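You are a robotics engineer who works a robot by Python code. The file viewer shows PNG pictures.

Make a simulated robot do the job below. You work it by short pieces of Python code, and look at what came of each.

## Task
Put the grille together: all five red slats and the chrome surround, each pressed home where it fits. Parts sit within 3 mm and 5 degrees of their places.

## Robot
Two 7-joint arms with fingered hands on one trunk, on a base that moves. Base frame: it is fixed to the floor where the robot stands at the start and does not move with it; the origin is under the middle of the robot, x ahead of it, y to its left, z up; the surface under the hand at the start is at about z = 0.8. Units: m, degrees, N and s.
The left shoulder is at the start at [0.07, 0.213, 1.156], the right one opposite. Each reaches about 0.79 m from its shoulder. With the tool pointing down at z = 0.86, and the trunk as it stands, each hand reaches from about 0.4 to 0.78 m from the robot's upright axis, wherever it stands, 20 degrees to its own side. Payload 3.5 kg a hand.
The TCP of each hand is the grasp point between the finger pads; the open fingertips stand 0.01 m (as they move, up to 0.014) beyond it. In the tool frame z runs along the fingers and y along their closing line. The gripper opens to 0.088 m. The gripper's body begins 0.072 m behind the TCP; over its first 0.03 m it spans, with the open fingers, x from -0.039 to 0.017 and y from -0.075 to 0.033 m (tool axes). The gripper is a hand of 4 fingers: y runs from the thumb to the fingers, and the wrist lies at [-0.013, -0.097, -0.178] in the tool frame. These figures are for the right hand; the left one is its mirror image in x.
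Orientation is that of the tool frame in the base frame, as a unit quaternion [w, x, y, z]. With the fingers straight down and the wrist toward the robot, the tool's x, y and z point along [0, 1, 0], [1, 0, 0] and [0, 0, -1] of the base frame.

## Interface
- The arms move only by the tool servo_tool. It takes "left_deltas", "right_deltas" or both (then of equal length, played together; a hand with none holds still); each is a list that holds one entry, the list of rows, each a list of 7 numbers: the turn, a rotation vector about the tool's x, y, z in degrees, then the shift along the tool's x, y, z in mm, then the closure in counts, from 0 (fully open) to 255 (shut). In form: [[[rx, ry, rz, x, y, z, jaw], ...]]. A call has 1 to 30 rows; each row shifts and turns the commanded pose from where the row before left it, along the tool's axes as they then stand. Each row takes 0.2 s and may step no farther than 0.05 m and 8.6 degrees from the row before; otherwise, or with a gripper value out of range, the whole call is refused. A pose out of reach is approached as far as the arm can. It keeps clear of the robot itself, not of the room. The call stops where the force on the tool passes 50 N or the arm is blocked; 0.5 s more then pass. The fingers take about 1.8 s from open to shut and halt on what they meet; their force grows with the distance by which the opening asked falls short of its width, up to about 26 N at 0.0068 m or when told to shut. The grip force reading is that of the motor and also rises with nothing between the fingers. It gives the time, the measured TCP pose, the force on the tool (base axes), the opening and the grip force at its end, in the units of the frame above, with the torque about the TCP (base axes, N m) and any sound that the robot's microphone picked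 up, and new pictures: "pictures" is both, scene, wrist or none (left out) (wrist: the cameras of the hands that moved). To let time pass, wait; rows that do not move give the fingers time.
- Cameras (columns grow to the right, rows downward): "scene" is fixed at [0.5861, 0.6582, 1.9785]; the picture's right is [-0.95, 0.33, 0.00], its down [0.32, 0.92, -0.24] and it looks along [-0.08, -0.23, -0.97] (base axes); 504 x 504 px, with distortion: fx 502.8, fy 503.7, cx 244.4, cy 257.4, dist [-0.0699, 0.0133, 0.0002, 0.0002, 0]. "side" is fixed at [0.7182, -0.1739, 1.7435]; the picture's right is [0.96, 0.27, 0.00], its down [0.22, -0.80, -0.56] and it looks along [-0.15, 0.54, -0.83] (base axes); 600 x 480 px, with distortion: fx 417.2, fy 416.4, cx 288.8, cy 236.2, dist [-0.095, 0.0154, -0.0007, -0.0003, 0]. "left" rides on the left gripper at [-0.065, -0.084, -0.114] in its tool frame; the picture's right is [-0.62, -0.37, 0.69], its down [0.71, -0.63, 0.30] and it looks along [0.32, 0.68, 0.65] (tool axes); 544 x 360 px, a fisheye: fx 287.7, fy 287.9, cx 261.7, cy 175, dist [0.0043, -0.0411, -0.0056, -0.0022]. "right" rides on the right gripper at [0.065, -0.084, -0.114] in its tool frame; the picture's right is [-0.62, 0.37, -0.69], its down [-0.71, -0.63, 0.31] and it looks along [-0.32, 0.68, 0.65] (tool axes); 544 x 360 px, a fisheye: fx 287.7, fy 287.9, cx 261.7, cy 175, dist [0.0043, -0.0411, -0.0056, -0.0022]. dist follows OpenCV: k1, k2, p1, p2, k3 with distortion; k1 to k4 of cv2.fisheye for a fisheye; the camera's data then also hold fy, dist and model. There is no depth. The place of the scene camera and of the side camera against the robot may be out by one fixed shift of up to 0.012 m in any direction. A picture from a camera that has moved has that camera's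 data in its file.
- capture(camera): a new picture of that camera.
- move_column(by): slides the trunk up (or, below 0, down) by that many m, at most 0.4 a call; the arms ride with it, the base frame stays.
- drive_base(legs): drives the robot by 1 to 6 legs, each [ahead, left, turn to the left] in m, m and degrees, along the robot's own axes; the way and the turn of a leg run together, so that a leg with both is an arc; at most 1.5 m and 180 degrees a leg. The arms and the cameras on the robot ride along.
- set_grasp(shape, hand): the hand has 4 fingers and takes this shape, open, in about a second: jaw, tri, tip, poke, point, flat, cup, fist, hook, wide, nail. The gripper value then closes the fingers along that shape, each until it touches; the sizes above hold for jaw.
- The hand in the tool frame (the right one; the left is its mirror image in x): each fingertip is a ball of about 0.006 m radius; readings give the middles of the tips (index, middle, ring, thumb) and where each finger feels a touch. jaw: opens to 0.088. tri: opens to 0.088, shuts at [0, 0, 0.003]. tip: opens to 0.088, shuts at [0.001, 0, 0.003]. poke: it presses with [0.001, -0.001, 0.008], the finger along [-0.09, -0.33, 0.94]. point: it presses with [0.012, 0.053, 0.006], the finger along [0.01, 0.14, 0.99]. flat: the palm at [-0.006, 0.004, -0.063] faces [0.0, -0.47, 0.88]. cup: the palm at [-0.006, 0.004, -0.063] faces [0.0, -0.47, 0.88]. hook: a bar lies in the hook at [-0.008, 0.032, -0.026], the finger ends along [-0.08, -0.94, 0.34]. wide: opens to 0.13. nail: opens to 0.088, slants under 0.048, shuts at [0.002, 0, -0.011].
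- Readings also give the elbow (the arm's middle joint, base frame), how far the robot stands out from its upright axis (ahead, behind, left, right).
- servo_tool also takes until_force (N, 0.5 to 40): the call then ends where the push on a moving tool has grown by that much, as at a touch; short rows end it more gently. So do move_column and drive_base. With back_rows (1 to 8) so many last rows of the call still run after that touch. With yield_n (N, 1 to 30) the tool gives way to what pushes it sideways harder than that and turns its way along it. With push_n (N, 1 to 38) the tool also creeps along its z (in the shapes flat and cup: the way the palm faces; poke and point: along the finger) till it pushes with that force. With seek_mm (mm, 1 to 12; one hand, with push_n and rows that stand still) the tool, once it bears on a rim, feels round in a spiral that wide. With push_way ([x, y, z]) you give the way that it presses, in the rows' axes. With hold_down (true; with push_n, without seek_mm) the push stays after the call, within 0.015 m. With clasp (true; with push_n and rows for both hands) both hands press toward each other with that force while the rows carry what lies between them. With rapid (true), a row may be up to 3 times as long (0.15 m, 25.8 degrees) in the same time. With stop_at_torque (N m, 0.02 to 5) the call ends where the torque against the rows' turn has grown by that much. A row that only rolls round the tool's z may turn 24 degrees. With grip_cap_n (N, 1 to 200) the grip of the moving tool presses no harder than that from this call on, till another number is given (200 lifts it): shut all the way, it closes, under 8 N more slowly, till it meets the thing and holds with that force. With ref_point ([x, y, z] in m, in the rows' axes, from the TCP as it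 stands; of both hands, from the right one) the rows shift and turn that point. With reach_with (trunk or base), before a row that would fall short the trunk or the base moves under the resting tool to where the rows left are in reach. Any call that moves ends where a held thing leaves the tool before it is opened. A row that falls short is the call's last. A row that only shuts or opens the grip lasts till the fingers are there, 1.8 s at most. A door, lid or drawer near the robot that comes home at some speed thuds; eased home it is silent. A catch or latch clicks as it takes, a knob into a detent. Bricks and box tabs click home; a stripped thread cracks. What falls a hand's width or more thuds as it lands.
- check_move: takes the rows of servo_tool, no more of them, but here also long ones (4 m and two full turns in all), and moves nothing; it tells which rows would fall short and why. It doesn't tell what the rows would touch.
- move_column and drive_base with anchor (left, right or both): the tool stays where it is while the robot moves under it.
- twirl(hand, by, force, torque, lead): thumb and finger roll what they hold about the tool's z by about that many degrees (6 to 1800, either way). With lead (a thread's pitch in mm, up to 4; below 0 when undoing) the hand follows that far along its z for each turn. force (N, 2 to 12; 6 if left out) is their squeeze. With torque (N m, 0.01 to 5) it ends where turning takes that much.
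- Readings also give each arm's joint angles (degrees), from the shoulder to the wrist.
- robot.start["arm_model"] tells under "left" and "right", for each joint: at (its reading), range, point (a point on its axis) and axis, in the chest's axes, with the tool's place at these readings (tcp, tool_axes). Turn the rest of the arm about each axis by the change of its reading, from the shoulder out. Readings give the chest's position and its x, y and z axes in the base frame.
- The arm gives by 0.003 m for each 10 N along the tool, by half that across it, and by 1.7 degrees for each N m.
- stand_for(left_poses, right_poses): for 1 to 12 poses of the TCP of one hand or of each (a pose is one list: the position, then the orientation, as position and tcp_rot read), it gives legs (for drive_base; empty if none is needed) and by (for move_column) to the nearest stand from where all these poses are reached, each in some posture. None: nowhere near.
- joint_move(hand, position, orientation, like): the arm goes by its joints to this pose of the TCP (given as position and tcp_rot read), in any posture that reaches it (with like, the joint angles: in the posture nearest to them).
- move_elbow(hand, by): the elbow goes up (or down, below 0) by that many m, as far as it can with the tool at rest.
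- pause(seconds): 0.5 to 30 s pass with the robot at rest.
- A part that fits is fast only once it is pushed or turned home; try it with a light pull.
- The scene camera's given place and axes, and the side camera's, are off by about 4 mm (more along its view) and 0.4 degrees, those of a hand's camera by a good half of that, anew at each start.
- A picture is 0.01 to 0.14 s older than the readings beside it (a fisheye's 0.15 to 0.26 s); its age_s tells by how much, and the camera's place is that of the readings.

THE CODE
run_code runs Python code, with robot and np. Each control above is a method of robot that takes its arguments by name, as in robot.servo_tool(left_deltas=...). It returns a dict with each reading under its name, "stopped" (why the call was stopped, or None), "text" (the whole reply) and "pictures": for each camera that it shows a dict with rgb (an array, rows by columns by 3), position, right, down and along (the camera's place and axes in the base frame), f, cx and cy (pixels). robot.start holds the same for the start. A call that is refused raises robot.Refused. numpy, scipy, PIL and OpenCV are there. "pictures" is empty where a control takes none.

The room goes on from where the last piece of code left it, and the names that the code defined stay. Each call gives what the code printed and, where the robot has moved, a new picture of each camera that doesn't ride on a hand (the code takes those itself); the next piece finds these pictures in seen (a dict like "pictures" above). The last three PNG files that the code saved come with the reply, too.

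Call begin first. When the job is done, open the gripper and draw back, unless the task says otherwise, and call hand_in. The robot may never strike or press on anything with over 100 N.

Request:
begin()

```text
The code runs in /workdir/runs/start0.
time_s: 0.0
left_position: [0.3421, 0.4466, 1.0884]
left_tcp_rot: [0.0, 0.707, 0.707, -0.001]
left_ft_force: [-0.6, -0.1, 0.3]
left_moment: [0.0, 0.04, 0.0]
left_grip_width: 0.0874
left_grip_force: 0.1
left_shape: jaw
left_fingertips: [[-0.0047, 0.0488, 0.0021], [0.0091, 0.0502, 0.0024], [0.023, 0.0499, -0.0001], [-0.0001, -0.05, 0.0003]]
left_joint angles: [165.7, 3.9, -71.2, 124.4, -50.7, -20.3, -39.0]
left_elbow: [0.1524, 0.2598, 1.4366]
right_position: [0.5493, 0.0801, 1.1439]
right_tcp_rot: [0.0, 0.707, 0.707, -0.001]
right_ft_force: [0.8, -1.1, 0.7]
right_moment: [0.01, -0.02, 0.0]
right_grip_width: 0.0874
right_grip_force: 0.0
right_shape: jaw
right_fingertips: [[0.0048, 0.0494, 0.0019], [-0.0089, 0.0505, 0.003], [-0.0227, 0.0497, 0.0], [-0.0002, -0.0503, 0.0001]]
right_joint angles: [139.8, -14.4, 59.2, 64.3, 63.7, -25.4, -8.7]
right_elbow: [0.2626, -0.1139, 1.3593]
trunk travel left (down, up): [-0.719, 0.121]
robot x, y, heading: [0.001, -0.0047, 0.1]
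stands out: [0.613, 0.265, 0.51, 0.276]
chest position: [0.0034, 0.0022, 1.1561]
chest axes: [[1.0, 0.0, -0.0025], [0.0, 1.0, -0.0017], [0.0025, 0.0017, 1.0]]
at 0 s; pictures: scene, side
```

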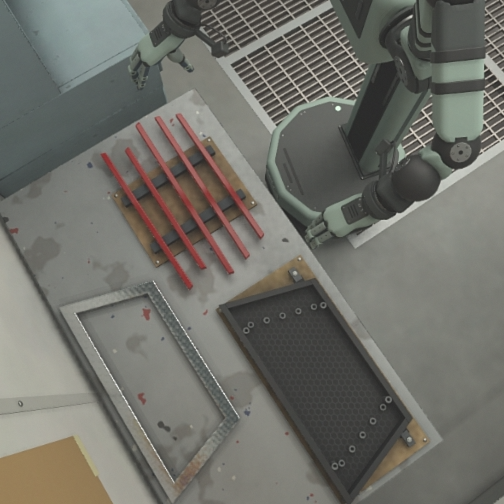

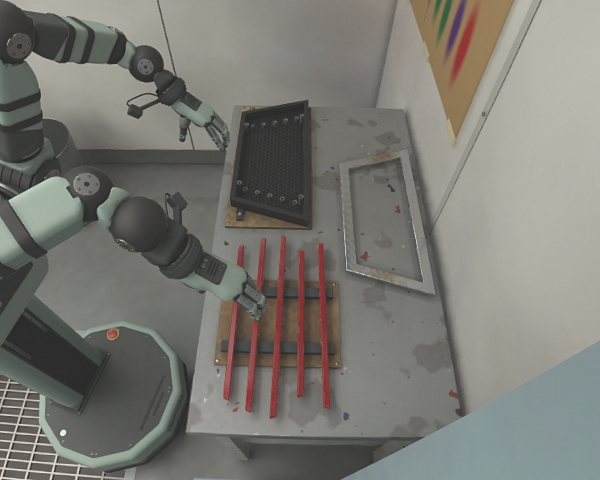

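```python
import cv2, os
from PIL import Image
print(robot.start.keys())
print(robot.start['pictures'].keys())
for k,p in robot.start['pictures'].items():
    print(k,{a:b for a,b in p.items() if a!='rgb'})
print(robot.start['arm_model'])
def save(img,name,scale=1,crop=None):
    if crop is not None:
        x0,y0,x1,y1=crop; img=img[y0:y1,x0:x1]
    if scale!=1: img=cv2.resize(img,None,fx=scale,fy=scale,interpolation=cv2.INTER_CUBIC)
    Image.fromarray(img).save(name)
P0=robot.start['pictures']
save(P0['scene']['rgb'],'a.png',3,(0,90,450,504))
save(P0['side']['rgb'],'b.png',3.5,(180,80,480,440))
r=robot.capture('left'); print(r.keys()); 
```

```text
dict_keys(['stopped', 'text', 'time_s', 'left_position', 'left_tcp_rot', 'left_ft_force', 'left_moment', 'left_grip_width', 'left_grip_force', 'left_shape', 'left_fingertips', 'left_joint angles', 'left_elbow', 'right_position', 'right_tcp_rot', 'right_ft_force', 'right_moment', 'right_grip_width', 'right_grip_force', 'right_shape', 'right_fingertips', 'right_joint angles', 'right_elbow', 'trunk travel left (down, up)', 'robot x, y, heading', 'stands out', 'chest position', 'chest axes', 'pictures', 'arm_model'])
dict_keys(['scene', 'right', 'left', 'side'])
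scene {'position': array([0.5861, 0.6582, 1.9785]), 'right': array([-0.9452,  0.3265,  0.    ]), 'down': array([ 0.3171,  0.918 , -0.2381]), 'along': array([-0.0777, -0.225 , -0.9712]), 'f': 502.8, 'cx': 244.4, 'cy': 257.4, 'fy': 503.7, 'dist': array([-0.0699,  0.0133,  0.0002,  0.0002,  0.    ]), 'model': 'radial', 'age_s': 0.098}
right {'position': array([0.4661, 0.1463, 1.2586]), 'right': array([ 0.3685, -0.6196,  0.6929]), 'down': array([-0.6301, -0.7147, -0.3039]), 'along': array([ 0.6835, -0.3246, -0.6538]), 'f': 287.7, 'cx': 261.7, 'cy': 175.0, 'fy': 287.9, 'dist': array([ 0.0043, -0.0411, -0.0056, -0.0022]), 'model': 'fisheye', 'age_s': 0.229}
left {'position': array([0.2585, 0.3806, 1.2024]), 'right': array([-0.3689, -0.6197, -0.6927]), 'down': array([-0.6304,  0.7145, -0.3035]), 'along': array([ 0.6831,  0.3246, -0.6543]), 'f': 287.7, 'cx': 261.7, 'cy': 175.0, 'fy': 287.9, 'dist': array([ 0.0043, -0.0411, -0.0056, -0.0022]), 'model': 'fisheye', 'age_s': 0.173}
side {'position': array([ 0.7182, -0.1739,  1.7435]), 'right': array([0.9635, 0.2676, 0.    ]), 'down': array([ 0.2217, -0.7985, -0.5597]), 'along': array([-0.1498,  0.5393, -0.8287]), 'f': 417.2, 'cx': 288.8, 'cy': 236.2, 'fy': 416.4, 'dist': array([-0.095 ,  0.0154, -0.0007, -0.0003,  0.    ]), 'model': 'radial', 'age_s': 0.094}
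{'left': {'at': [165.66, 3.89, -71.16, 124.4, -50.75, -20.35, -38.99], 'range': [[-66.0, 170.0], [-23.0, 147.0], [-147.0, 147.0], [2.0, 144.0], [-84.0, 84.0], [-115.0, 115.0], [-172.0, 172.0]], 'point': [[0.0671, 0.1434, 0.0006], [0.0671, 0.2109, 0.0007], [0.0888, 0.2168, 0.0863], [0.148, 0.2578, 0.2821], [0.1824, 0.4392, 0.1562], [0.239, 0.4551, 0.1141], [0.2722, 0.4552, 0.0703]], 'axis': [[0.0, -1.0, -0.0017], [-0.9694, -0.0004, 0.2453], [-0.2448, -0.0663, -0.9673], [-0.9229, 0.3219, 0.2115], [0.3699, 0.5882, 0.7191], [0.501, -0.7782, 0.3788], [-0.605, -0.0019, 0.7963]], 'slides': [False, False, False, False, False, False, False], 'tcp': [0.3366, 0.443, -0.0634], 'tool_axes': [[-0.0001, 1.0, 0.0024], [1.0, 0.0001, 0.0039], [0.0039, 0.0024, -1.0]]}, 'right': {'at': [139.83, -14.4, 59.2, 64.31, 63.68, -25.44, -8.66], 'range': [[-66.0, 170.0], [-23.0, 147.0], [-147.0, 147.0], [2.0, 144.0], [-84.0, 84.0], [-115.0, 115.0], [-172.0, 172.0]], 'point': [[0.0671, -0.1474, 0.0001], [0.0671, -0.2148, 0.0], [0.1223, -0.1929, 0.0657], [0.2584, -0.1178, 0.2047], [0.3821, 0.0683, 0.2034], [0.4461, 0.0637, 0.1699], [0.4793, 0.0638, 0.1261]], 'axis': [[0.0, -1.0, -0.0017], [0.7657, 0.0011, -0.6432], [0.623, 0.2474, 0.7421], [-0.7396, 0.4952, 0.4558], [-0.451, 0.138, -0.8818], [-0.1199, -0.9884, -0.0934], [0.6049, 0.0019, -0.7963]], 'slides': [False, False, False, False, False, False, False], 'tcp': [0.5436, 0.0767, -0.0075], 'tool_axes': [[0.0, 1.0, 0.0023], [1.0, 0.0, 0.0038], [0.0038, 0.0023, -1.0]]}}
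Traceback (most recent call last):
  File "code1", line 17, in <module>
    r=robot.capture('left'); print(r.keys());
TypeError: Robot.__getattr__.<locals>.call() takes 0 positional arguments but 1 was given
at 0 s; pictures: a.png, b.png
```

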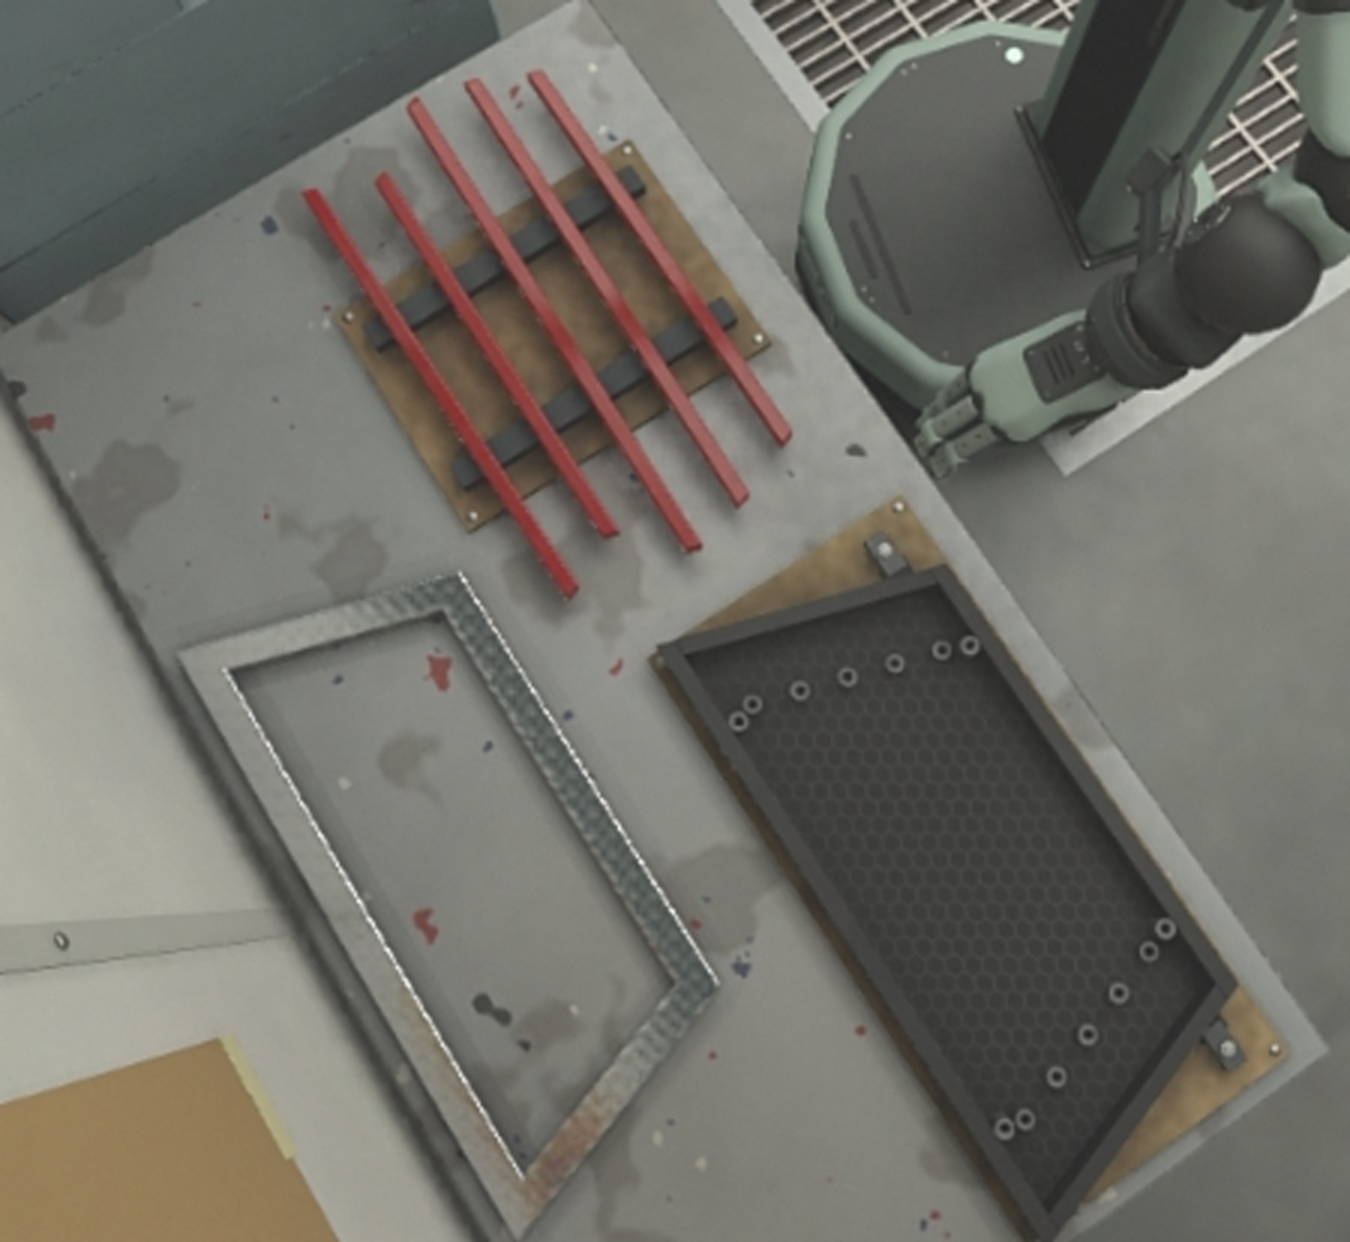

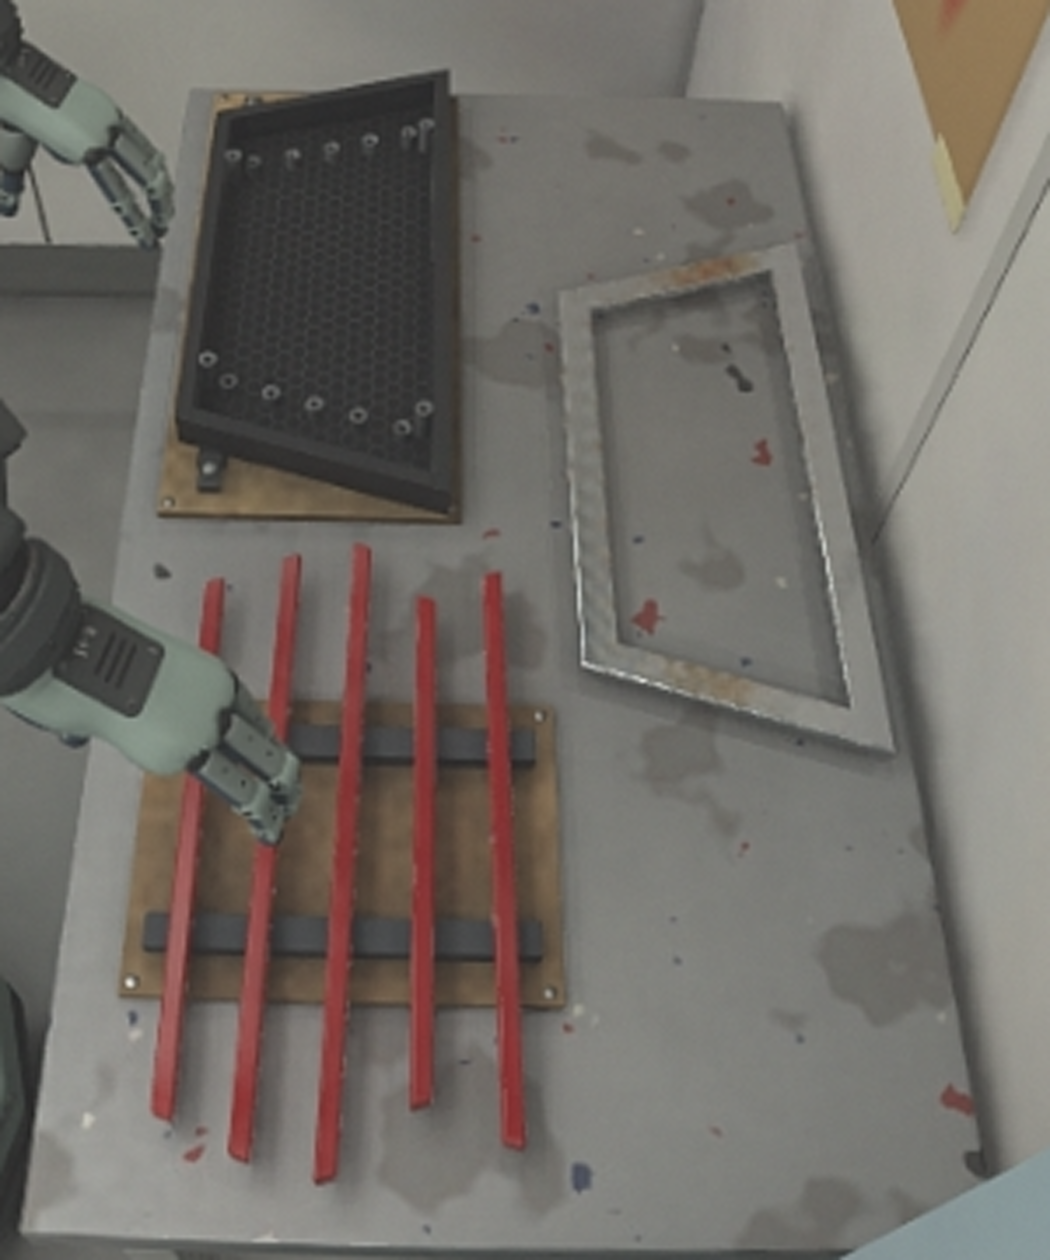

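```python
from scipy.spatial.transform import Rotation as Rot
from scipy.optimize import least_squares
np.set_printoptions(precision=4,suppress=True,linewidth=160)
def Kof(p): return np.array([[p['f'],0,p['cx']],[0,p['fy'],p['cy']],[0,0,1.]])
def Rof(p):
    R=np.array([p['right'],p['down'],p['along']],float)
    U,S,V=np.linalg.svd(R); return U@V
def ray(p,uv):
    uv=np.array(uv,float).reshape(-1,1,2)
    if p['model']=='fisheye': n=cv2.fisheye.undistortPoints(uv,Kof(p),np.array(p['dist'],float))
    else: n=cv2.undistortPoints(uv,Kof(p),np.array(p['dist'],float))
    n=n.reshape(-1,2); d=np.c_[n,np.ones(len(n))]@Rof(p)
    d/=np.linalg.norm(d,axis=1)[:,None]
    return d
def proj(p,X):
    X=np.array(X,float).reshape(-1,3); c=(X-p['position'])@Rof(p).T
    if p['model']=='fisheye':
        r=np.hypot(c[:,0],c[:,1]); th=np.arctan2(r,c[:,2]); k=p['dist']
        td=th*(1+k[0]*th**2+k[1]*th**4+k[2]*th**6+k[3]*th**8)
        s=td/np.maximum(r,1e-12)
        return np.c_[p['f']*c[:,0]*s+p['cx'],p['fy']*c[:,1]*s+p['cy']]
    uv,_=cv2.projectPoints(c,np.zeros(3),np.zeros(3),Kof(p),np.array(p['dist'],float)); return uv.reshape(-1,2)
def onz(p,uv,z):
    d=ray(p,uv); t=(z-p['position'][2])/d[:,2]; return p['position']+d*t[:,None]
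def tri(obs):
    A=np.zeros((3,3));b=np.zeros(3)
    for p,uv in obs:
        d=ray(p,uv)[0]; M=np.eye(3)-np.outer(d,d); A+=M; b+=M@p['position']
    X=np.linalg.solve(A,b)
    return X,[float(np.linalg.norm(proj(p,X)[0]-uv)) for p,uv in obs]
S=P0['scene'];D=P0['side']
fa=lambda x,y:((x+.5)/3-.5,(y+.5)/3-.5+90)
fb=lambda x,y:((x+.5)/3.5-.5+180,(y+.5)/3.5-.5+80)
A1=[(969,645),(941,650),(895,663),(848,677),(800,690),(752,704),(738,721)]
B1=[(207,358),(228,381),(271,392),(314,403),(358,415),(402,427),(423,408)]
A2=[(1166,928),(1149,951),(1119,992),(1088,1034),(1057,1076),(1025,1119),(1004,1128)]
B2=[(233,156),(254,161),(292,155),(331,148),(369,141),(408,133),(426,124)]
for a,b in zip(A1+A2,B1+B2): print(tri([(S,fa(*a)),(D,fb(*b))]))
print('slat ends')
for a,b in zip([(535,73),(473,82),(414,102),(383,177),(311,192),(785,440),(741,500),(693,548),(611,532),(570,593)],[(162,1115),(239,1157),(324,1180),(420,1104),(514,1144),(215,580),(292,556),(362,546),(427,600),(493,574)]): print(tri([(S,fa(*a)),(D,fb(*b))]))
print('surround')
for a,b in zip([(461,572),(180,653),(517,1240),(717,982),(444,612),(226,668),(526,1177),(675,986)],[(582,664),(895,750),(797,243),(558,292),(619,641),(851,708),(773,270),(592,310)]): print(tri([(S,fa(*a)),(D,fb(*b))]))
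print('boards')
for a,b in zip([(628,149),(348,316),(473,516),(898,506)],[(131,982),(550,992),(540,716),(167,503)]): print(tri([(S,fa(*a)),(D,fb(*b))]))
save(P0['left']['rgb'],'a.png',2);save(P0['right']['rgb'],'b.png',2)
```

```text
(array([0.3638, 0.5579, 0.8391]), [0.7556028324298945, 0.6020386993227023])
(array([0.3822, 0.5529, 0.8215]), [0.7397755622365303, 0.5934185619920744])
(array([0.4199, 0.5507, 0.8217]), [0.9471118476825693, 0.761795628648742])
(array([0.4576, 0.5489, 0.8217]), [0.8647802149523226, 0.6973690332383228])
(array([0.4959, 0.5463, 0.8218]), [0.8600973498476301, 0.6957504302814799])
(array([0.5338, 0.5442, 0.8213]), [0.7060316191588357, 0.5726952842433849])
(array([0.5485, 0.5544, 0.8381]), [0.6125985759877544, 0.49255781537063736])
(array([0.3015, 0.802 , 0.836 ]), [1.151485403941151, 0.7888313508164485])
(array([0.3166, 0.8148, 0.8227]), [1.1941296815824243, 0.815231367027775])
(array([0.3478, 0.8348, 0.8203]), [1.015728139438876, 0.6863498414447529])
(array([0.3803, 0.8549, 0.8194]), [0.9342188717945978, 0.6244673779512997])
(array([0.4123, 0.8748, 0.8187]), [0.7960107202968275, 0.5263429532755296])
(array([0.4454, 0.8947, 0.8197]), [0.7756617767394033, 0.5070722061976437])
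(array([0.4637, 0.8918, 0.8369]), [0.6706074604139559, 0.4367767206275006])
slat ends
(array([ 0.5339, -0.0162,  0.8319]), [0.9228997242712424, 1.1105896424602062])
(array([ 0.5862, -0.0266,  0.8305]), [0.9637537102231274, 1.1734419856192673])
(array([ 0.6388, -0.0254,  0.8303]), [0.973900049347533, 1.189561819197977])
(array([0.6822, 0.0328, 0.8306]), [0.9900690278704785, 1.1612853924700017])
(array([0.7428, 0.025 , 0.8295]), [0.9156215870848535, 1.0838952009718423])
(array([0.4408, 0.3576, 0.833 ]), [0.4429329801992521, 0.40497492816913705])
(array([0.4897, 0.3926, 0.8343]), [0.4621447919699577, 0.4135590360327272])
(array([0.5374, 0.4163, 0.8328]), [0.48322704255353066, 0.4264714399110313])
(array([0.5951, 0.3834, 0.8317]), [1.0876048506387466, 0.9846729707092647])
(array([0.6384, 0.4187, 0.832 ]), [0.41098683149829945, 0.36370779057551644])
surround
(array([0.7165, 0.371 , 0.814 ]), [0.8220552910793391, 0.7551160403506544])
(array([0.9457, 0.3605, 0.8139]), [1.1853179399671128, 1.1052032160452623])
(array([0.8215, 0.8538, 0.8133]), [0.9400592866656333, 0.6318635210289256])
(array([0.6253, 0.7294, 0.8177]), [0.550463421748863, 0.39808349027299206])
(array([0.7387, 0.3972, 0.8141]), [1.0150691243309462, 0.9164792967843555])
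(array([0.912 , 0.3846, 0.8171]), [0.7039617679170244, 0.6444226170032801])
(array([0.8035, 0.8151, 0.8113]), [1.3577252350139808, 0.9354167851127326])
(array([0.6568, 0.7225, 0.8112]), [0.9032670616481461, 0.6575322936753802])
boards
(array([0.4792, 0.0632, 0.8038]), [1.1492368672118516, 1.2924136599822518])
(array([0.7452, 0.1302, 0.8043]), [0.6952862371974148, 0.7583400168506298])
(array([0.6956, 0.3274, 0.8021]), [0.8070498581967505, 0.7636283999657344])
(array([0.371 , 0.432 , 0.8059]), [0.7932732523052527, 0.6887292123715795])
at 0 s; pictures: a.png, b.png
```

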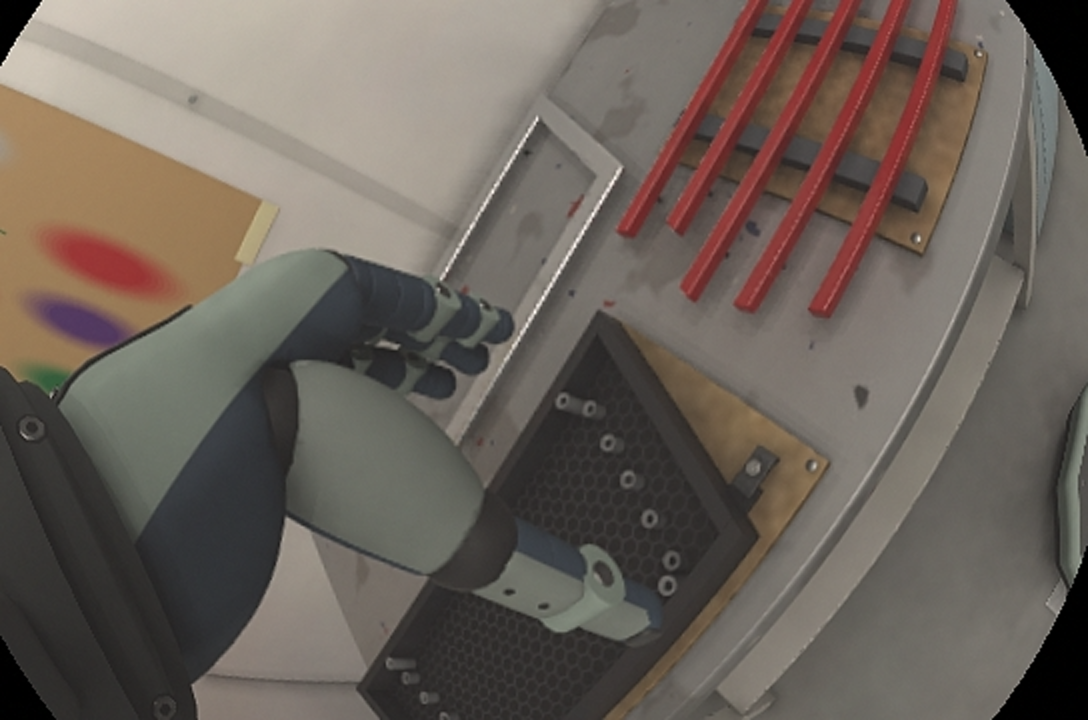

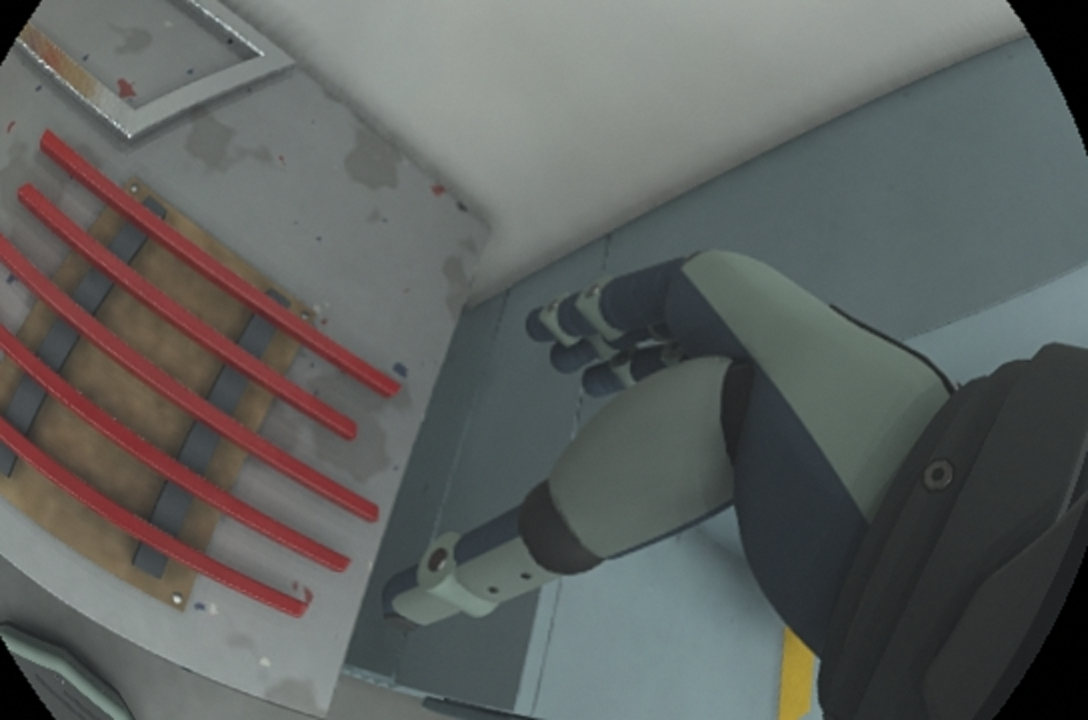

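```python
ST=dict(robot.start)
def upd(r):
    for k,v in r.items():
        if k not in('pictures','text'): ST[k]=v
    return r
def q2R(q): return Rot.from_quat([q[1],q[2],q[3],q[0]]).as_matrix()
def R2q(R):
    q=Rot.from_matrix(R).as_quat(); return [float(q[3]),float(q[0]),float(q[1]),float(q[2])]
def pose(h): return np.array(ST[h+'_position'],float),q2R(ST[h+'_tcp_rot'])
R0=np.array([[0,1,0],[1,0,0],[0,0,-1.]])
def Rz(a): return Rot.from_euler('z',a,degrees=True).as_matrix()
TH=14.3
U=Rz(TH)[:,0];V=Rz(TH)[:,1];Z=np.array([0,0,1.])
def W(u,v,z): return U*u+V*v+Z*z
def T(X): return np.array(X)@Rz(TH)
def Rt(yaw=0,pitch=0,roll=0):
    # yaw about z from table heading; pitch>0: fingers lean forward; roll about u
    return Rz(TH+yaw)@Rot.from_euler('x',roll,degrees=True).as_matrix()@Rot.from_euler('y',-pitch,degrees=True).as_matrix()@R0
JAW={'left':0,'right':0}
def mkrows(p0,Ra,p1,Rb,jaw,step=0.03,astep=6,n=None):
    rv=Rot.from_matrix(Ra.T@Rb).as_rotvec()
    if n is None: n=max(1,int(np.ceil(np.linalg.norm(p1-p0)/step)),int(np.ceil(np.degrees(np.linalg.norm(rv))/astep)))
    rows=[];R=Ra.copy();dR=Rot.from_rotvec(rv/n).as_matrix()
    for i in range(n):
        d=R.T@((p1-p0)/n)*1000
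        rows.append([*map(float,np.degrees(rv/n)),*map(float,d),int(jaw)]); R=R@dR
    return rows
def show(h=None):
    for hh in ([h] if h else ['left','right']):
        p,R=pose(hh); e=Rot.from_matrix(Rz(-TH)@R@R0.T).as_euler('ZXY',degrees=True)
        print(hh,'uvz',T(p),'yaw,roll,pitch',np.round([e[0],e[1],-e[2]],2),'F',np.round(T(ST[hh+'_ft_force']),1),'M',np.round(T(ST[hh+'_moment']),2),'w',ST[hh+'_grip_width'],'gf',ST[hh+'_grip_force'])
def extra(r):
    keys=('time_s','left_','right_','trunk','robot x','stands out','chest')
    for l in r['text'].split('\n'):
        if l.strip() and (not l.startswith(keys) or 'touch' in l): print('   >>',l)
def move(h,p,R=None,jaw=None,step=0.03,astep=6,quiet=False,**kw):
    p0,Ra=pose(h)
    if R is None: R=Ra
    if jaw is not None: JAW[h]=jaw
    rows=mkrows(p0,Ra,np.array(p,float),R,JAW[h],step,astep)
    for i in range(0,len(rows),30):
        r=upd(robot.servo_tool(**{h+'_deltas':[rows[i:i+30]]},**kw))
        if not quiet or r['stopped']: extra(r)
        if r['stopped']: print('STOPPED',r['stopped']);break
    if not quiet: show(h)
    return r
def chk(h,p,R):
    p0,Ra=pose(h); rows=mkrows(p0,Ra,np.array(p,float),R,JAW[h],0.05,8)
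    if len(rows)>30: rows=mkrows(p0,Ra,np.array(p,float),R,JAW[h],n=30)
    r=robot.check_move(**{h+'_deltas':[rows]}); print(r['text']); return r
def cap(c):
    r=robot.capture(camera=c); return r['pictures'][c]
show()
r=robot.capture(camera='right');print(r['text'])
pl=lambda p,R:[*map(float,p),*R2q(R)]
print(robot.stand_for(right_poses=[pl(W(u,v,z),Rt()) for u,v in [(0.514,0.045),(0.724,0.045),(0.507,0.576),(0.652,0.576)] for z in (0.825,0.92)])['text'])
print(robot.stand_for(left_poses=[pl(W(u,v,z),Rt()) for u,v in [(0.514,0.045),(0.724,0.045),(0.507,0.576),(0.652,0.576)] for z in (0.825,0.92)])['text'])
```

```text
left uvz [0.4418 0.3483 1.0884] yaw,roll,pitch [-14.3   -0.08  -0.08] F [-0.6  0.1  0.3] M [0.01 0.04 0.  ] w 0.0874 gf 0.1
right uvz [ 0.5521 -0.0581  1.1439] yaw,roll,pitch [-14.3   -0.08  -0.08] F [ 0.5 -1.3  0.7] M [ 0.   -0.02  0.  ] w 0.0874 gf 0.0
taken
legs: [[0.0, 0.45, 0.0], [0.0, 0.0, 30.0]]
by: 0.0
legs: [[0.15, 0.15, 0.0]]
by: 0.0
at 0 s; pictures: scene, side
```

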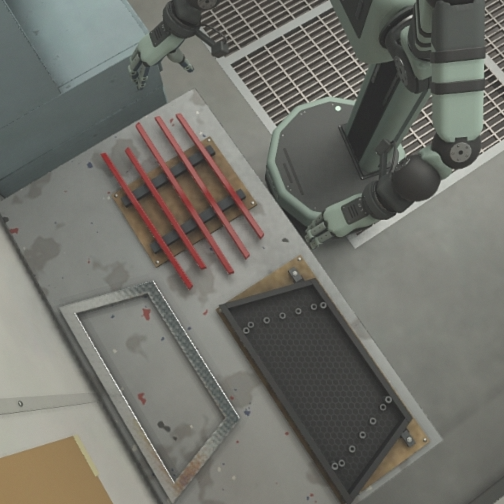

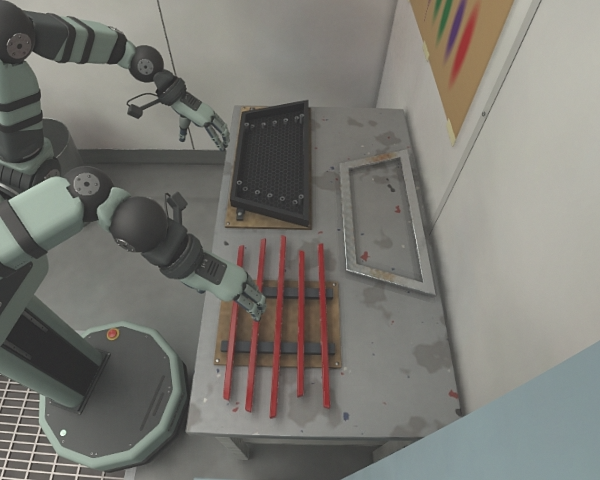

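```python
r=upd(robot.drive_base(legs=[[0,0,14.2],[0.03,0.30,0]])); print(r['text']); show()
save(cap('left')['rgb'],'a.png',2);save(cap('right')['rgb'],'b.png',2)
```

```text
time_s: 3.8
left_position: [0.1744, 0.8159, 1.0892]
left_tcp_rot: [0.0, 0.613, 0.79, -0.001]
left_ft_force: [0.5, 0.4, 0.2]
left_moment: [-0.02, 0.01, -0.01]
left_grip_width: 0.0874
left_grip_force: 0.0
left_shape: jaw
left_fingertips: [[-0.0047, 0.0488, 0.0021], [0.0091, 0.0502, 0.0024], [0.023, 0.0499, -0.0001], [-0.0001, -0.05, 0.0003]]
left_joint angles: [165.7, 3.8, -71.1, 124.4, -50.8, -20.5, -38.9]
left_elbow: [0.0364, 0.5891, 1.4371]
right_position: [0.4665, 0.5131, 1.145]
right_tcp_rot: [0.0, 0.613, 0.79, -0.002]
right_ft_force: [0.3, 0.1, 0.2]
right_moment: [-0.01, -0.02, 0.04]
right_grip_width: 0.0874
right_grip_force: 0.0
right_shape: jaw
right_fingertips: [[0.0048, 0.0494, 0.0019], [-0.0089, 0.0505, 0.003], [-0.0227, 0.0497, 0.0], [-0.0002, -0.0503, 0.0001]]
right_joint angles: [139.8, -14.4, 59.1, 64.2, 63.7, -25.6, -8.8]
right_elbow: [0.2382, 0.2518, 1.3586]
trunk travel left (down, up): [-0.719, 0.121]
robot x, y, heading: [-0.0462, 0.303, 14.4]
stands out: [0.613, 0.265, 0.51, 0.275]
chest position: [-0.0424, 0.302, 1.155]
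chest axes: [[0.9688, 0.248, -0.0024], [-0.248, 0.9688, -0.002], [0.0018, 0.0026, 1.0]]
left uvz [0.3705 0.7475 1.0892] yaw,roll,pitch [ 0.08 -0.07 -0.09] F [0.6 0.3 0.2] M [-0.02  0.01 -0.01] w 0.0874 gf 0.0
right uvz [0.5788 0.382  1.145 ] yaw,roll,pitch [ 0.08 -0.14 -0.18] F [0.3 0.  0.2] M [-0.01 -0.02  0.04] w 0.0874 gf 0.0
at 4 s; pictures: scene, side, a.png, b.png
```

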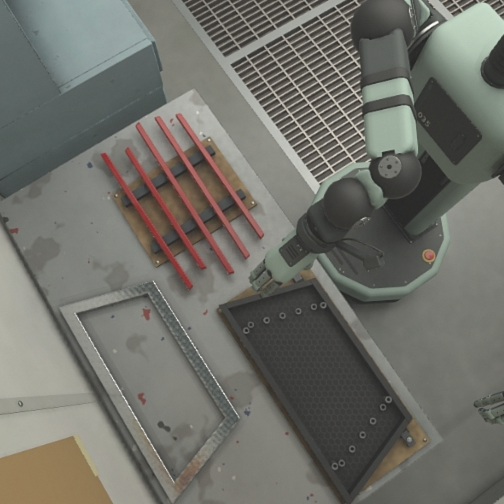

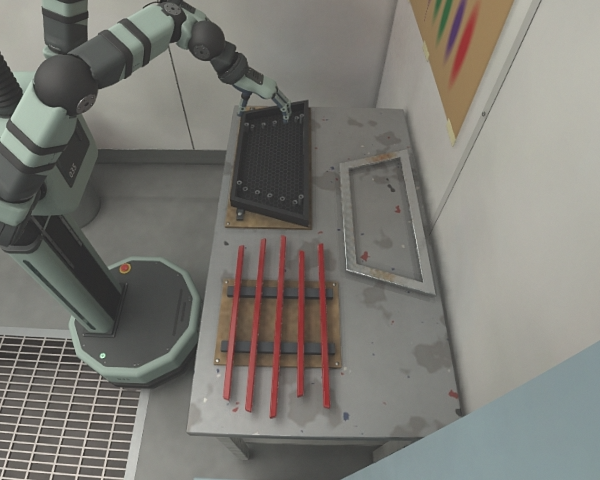

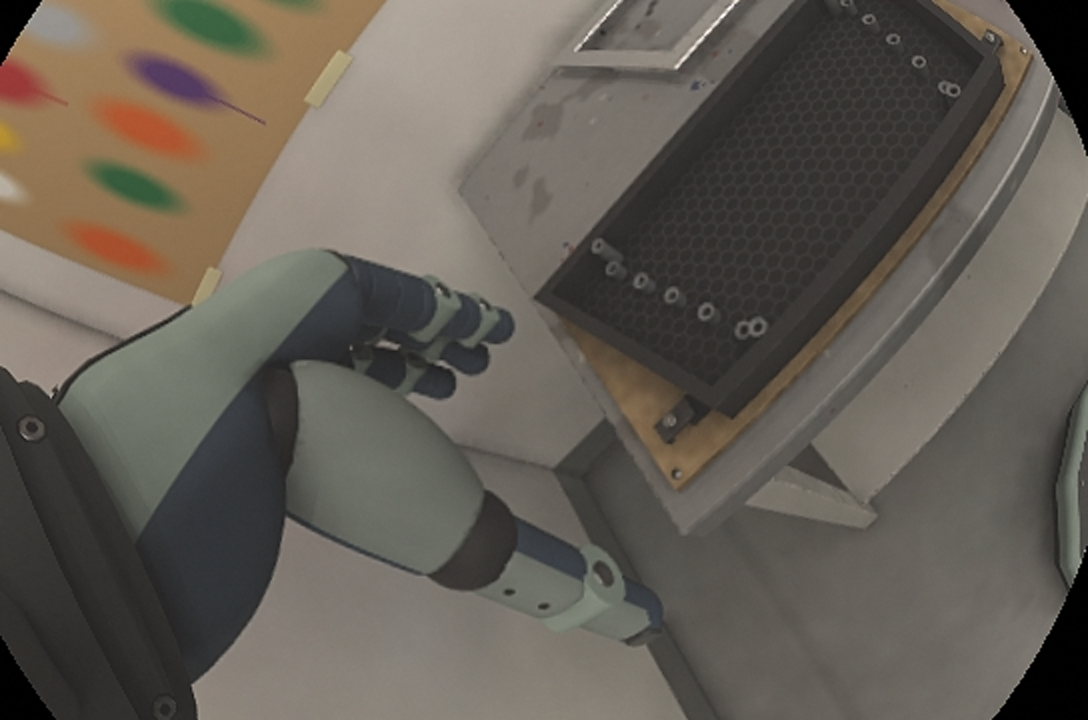

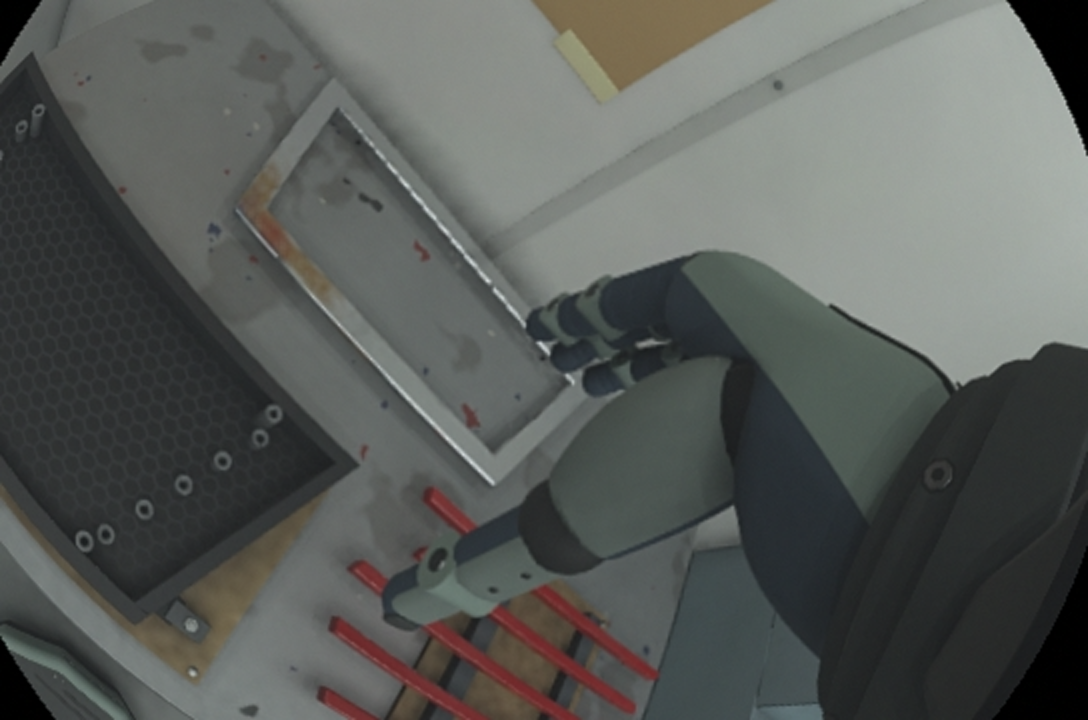

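```python
chk('right',W(0.56,0.40,0.93),Rt()); chk('left',W(0.56,0.77,0.93),Rt())
move('right',W(0.56,0.40,0.93),Rt()); move('left',W(0.56,0.77,0.93),Rt())
VIEWS=[]
def snap(h,tag=''):
    robot.pause(seconds=0.5)
    r=upd(robot.capture(camera=h)); p=r['pictures'][h]; p['hand']=h; p['tcp'],p['R']=pose(h) if h in('left','right') else (None,None); p['tag']=tag
    VIEWS.append(p); return p
a=snap('left');b=snap('right')
save(a['rgb'],'a.png',2.5);save(b['rgb'],'b.png',2.5)
print(ST['left_joint angles'],ST['right_joint angles'],ST['left_elbow'],ST['right_elbow'],ST['chest position'])
```

```text
every row is in reach
right fingertips at the last pose, as now bent (base frame): [[0.49, 0.542, 0.929], [0.494, 0.528, 0.928], [0.498, 0.515, 0.931], [0.395, 0.513, 0.93]]
every row is in reach
left fingertips at the last pose, as now bent (base frame): [[0.401, 0.891, 0.929], [0.399, 0.905, 0.928], [0.395, 0.918, 0.931], [0.304, 0.871, 0.93]]
   >> right joints allow a turn about the tool's z of: [0.0, -130.0]
right uvz [0.5626 0.4002 0.9304] yaw,roll,pitch [ 0.08 -0.14 -0.18] F [-0.5  0.6 -0.3] M [0.   0.   0.04] w 0.0874 gf 0.1
   >> left joints allow a turn about the tool's z of: [50.0, -160.0]
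left uvz [0.56  0.769 0.929] yaw,roll,pitch [ 0.08 -0.07 -0.09] F [-0.5  1.  -0.9] M [ 0.05 -0.01 -0.02] w 0.0874 gf 0.0
[127.3, 18.4, -43.3, 88.7, -43.2, -1.1, -17.5] [117.8, -17.4, 55.1, 78.5, 56.9, 2.6, 7.9] [0.1645, 0.6912, 1.3023] [0.2884, 0.2803, 1.2698] [-0.0426, 0.3018, 1.1554]
at 10 s; pictures: scene, side, a.png, b.png
```

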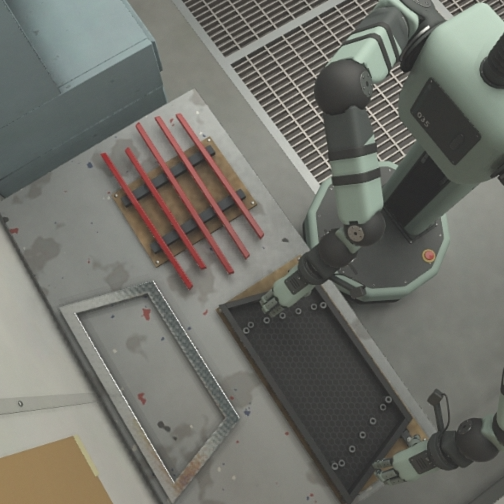

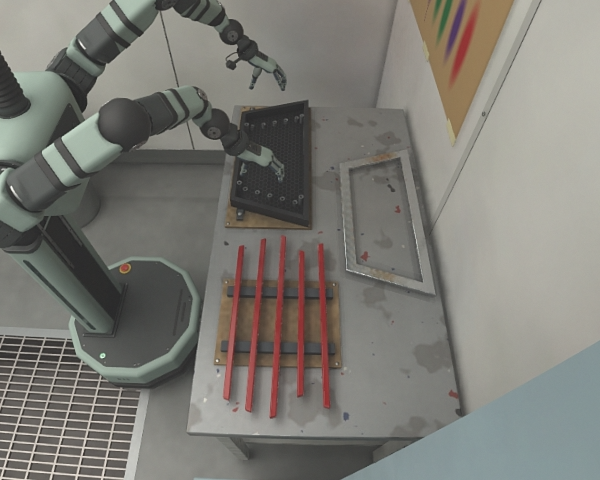

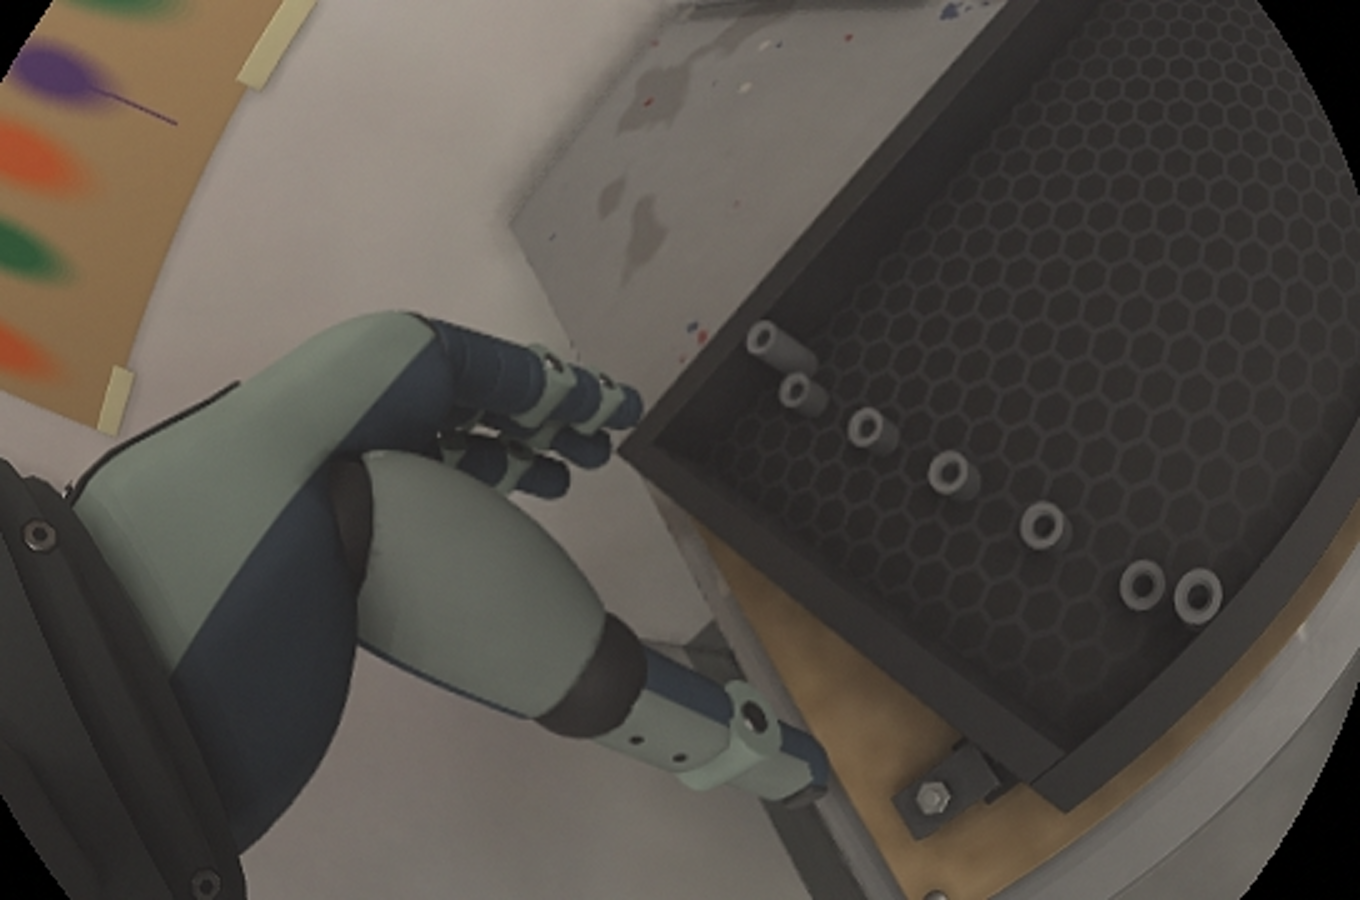

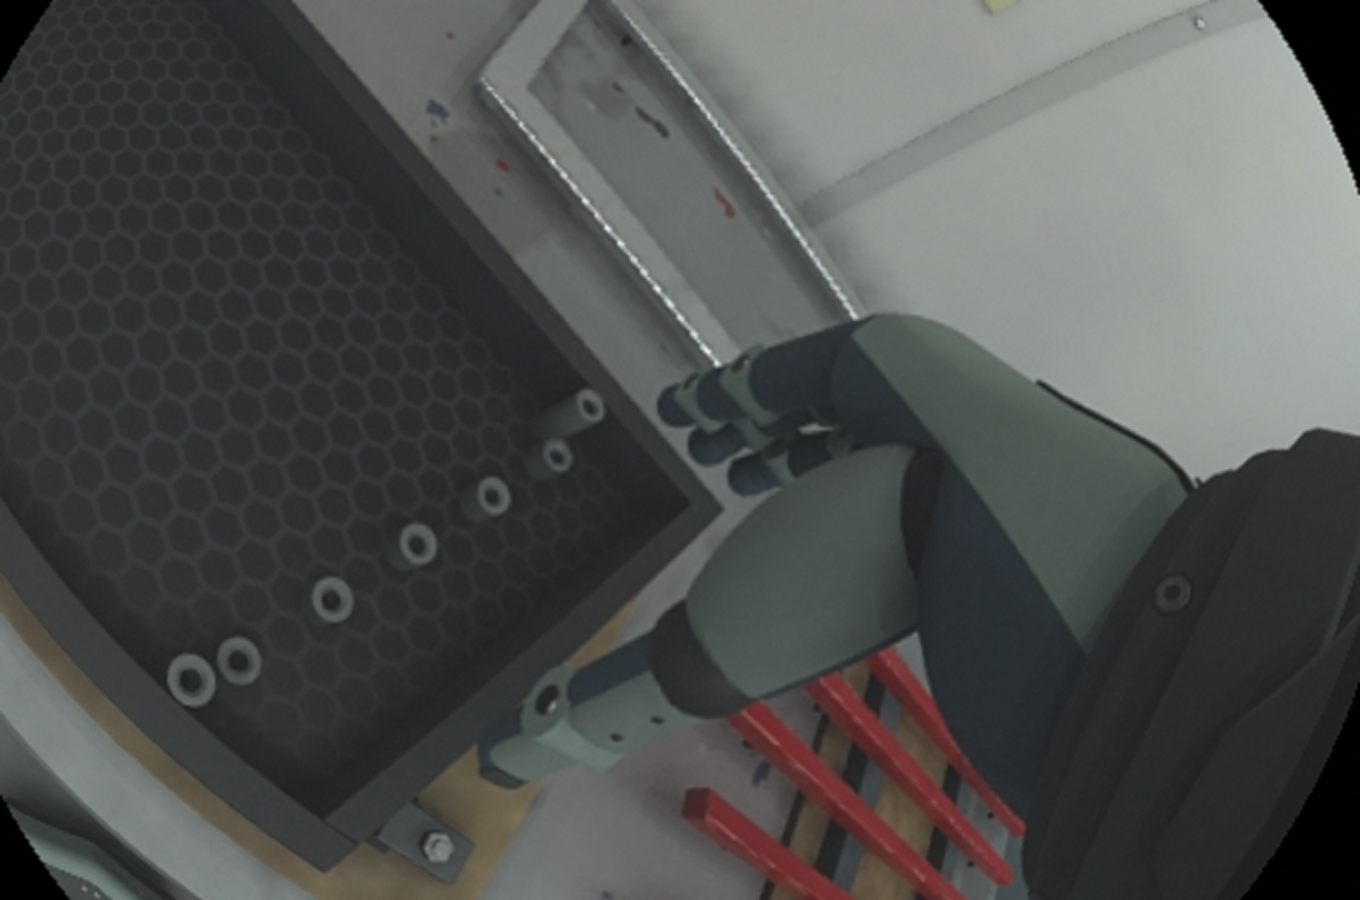

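```python
for (u,v,z,y,p_,r_) in [(0.56,0.36,0.90,0,0,0),(0.55,0.42,0.93,35,0,0),(0.56,0.46,0.93,60,0,0),(0.60,0.38,0.93,10,-15,0),(0.56,0.40,0.95,10,20,0),(0.56,0.42,0.93,10,0,20),(0.56,0.30,0.95,0,0,-10),(0.56,0.40,1.02,0,0,0)]:
    move('right',W(u,v,z),Rt(y,p_,r_),quiet=True); show('right'); snap('right')
ims=[cv2.resize(v['rgb'],None,fx=0.9,fy=0.9) for v in VIEWS[1:]]
save(np.vstack([np.hstack(ims[i:i+3]) for i in (0,3,6)]),'a.png')
```

```text
right uvz [0.5573 0.3548 0.9003] yaw,roll,pitch [0.08 0.16 0.02] F [ 0.4 -0.1  0.3] M [-0.02  0.05  0.05] w 0.0874 gf 0.0
right uvz [0.5479 0.4233 0.9299] yaw,roll,pitch [35.1  -0.14  0.29] F [ 0.4 -0.1 -0.4] M [-0.01 -0.03  0.04] w 0.0874 gf 0.1
right uvz [0.5611 0.4584 0.9297] yaw,roll,pitch [59.71  0.31 -0.27] F [-0.  -0.2  0.5] M [-0.01 -0.04 -0.01] w 0.0874 gf 0.0
right uvz [0.5989 0.3823 0.9305] yaw,roll,pitch [  9.81   0.13 -15.01] F [ 0.3  0.  -0.9] M [-0.01  0.02  0.01] w 0.0874 gf 0.0
right uvz [0.5603 0.3989 0.9495] yaw,roll,pitch [10.41 -0.02 20.26] F [-0.7 -0.4 -0.2] M [-0.01  0.02  0.02] w 0.0874 gf 0.1
right uvz [0.5608 0.4194 0.9294] yaw,roll,pitch [ 9.89 19.84 -0.08] F [ 0.7 -0.5  0.4] M [0.   0.04 0.  ] w 0.0874 gf 0.1
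right uvz [0.5589 0.3018 0.9497] yaw,roll,pitch [-0.28 -9.66  0.12] F [-0.1  0.   0.9] M [ 0.04 -0.    0.01] w 0.0874 gf 0.0
right uvz [0.5594 0.4016 1.0214] yaw,roll,pitch [ 0.08 -0.25  0.05] F [-0.3 -0.3  0.5] M [ 0.01  0.02 -0.02] w 0.0874 gf 0.1
at 27 s; pictures: scene, side, a.png
```

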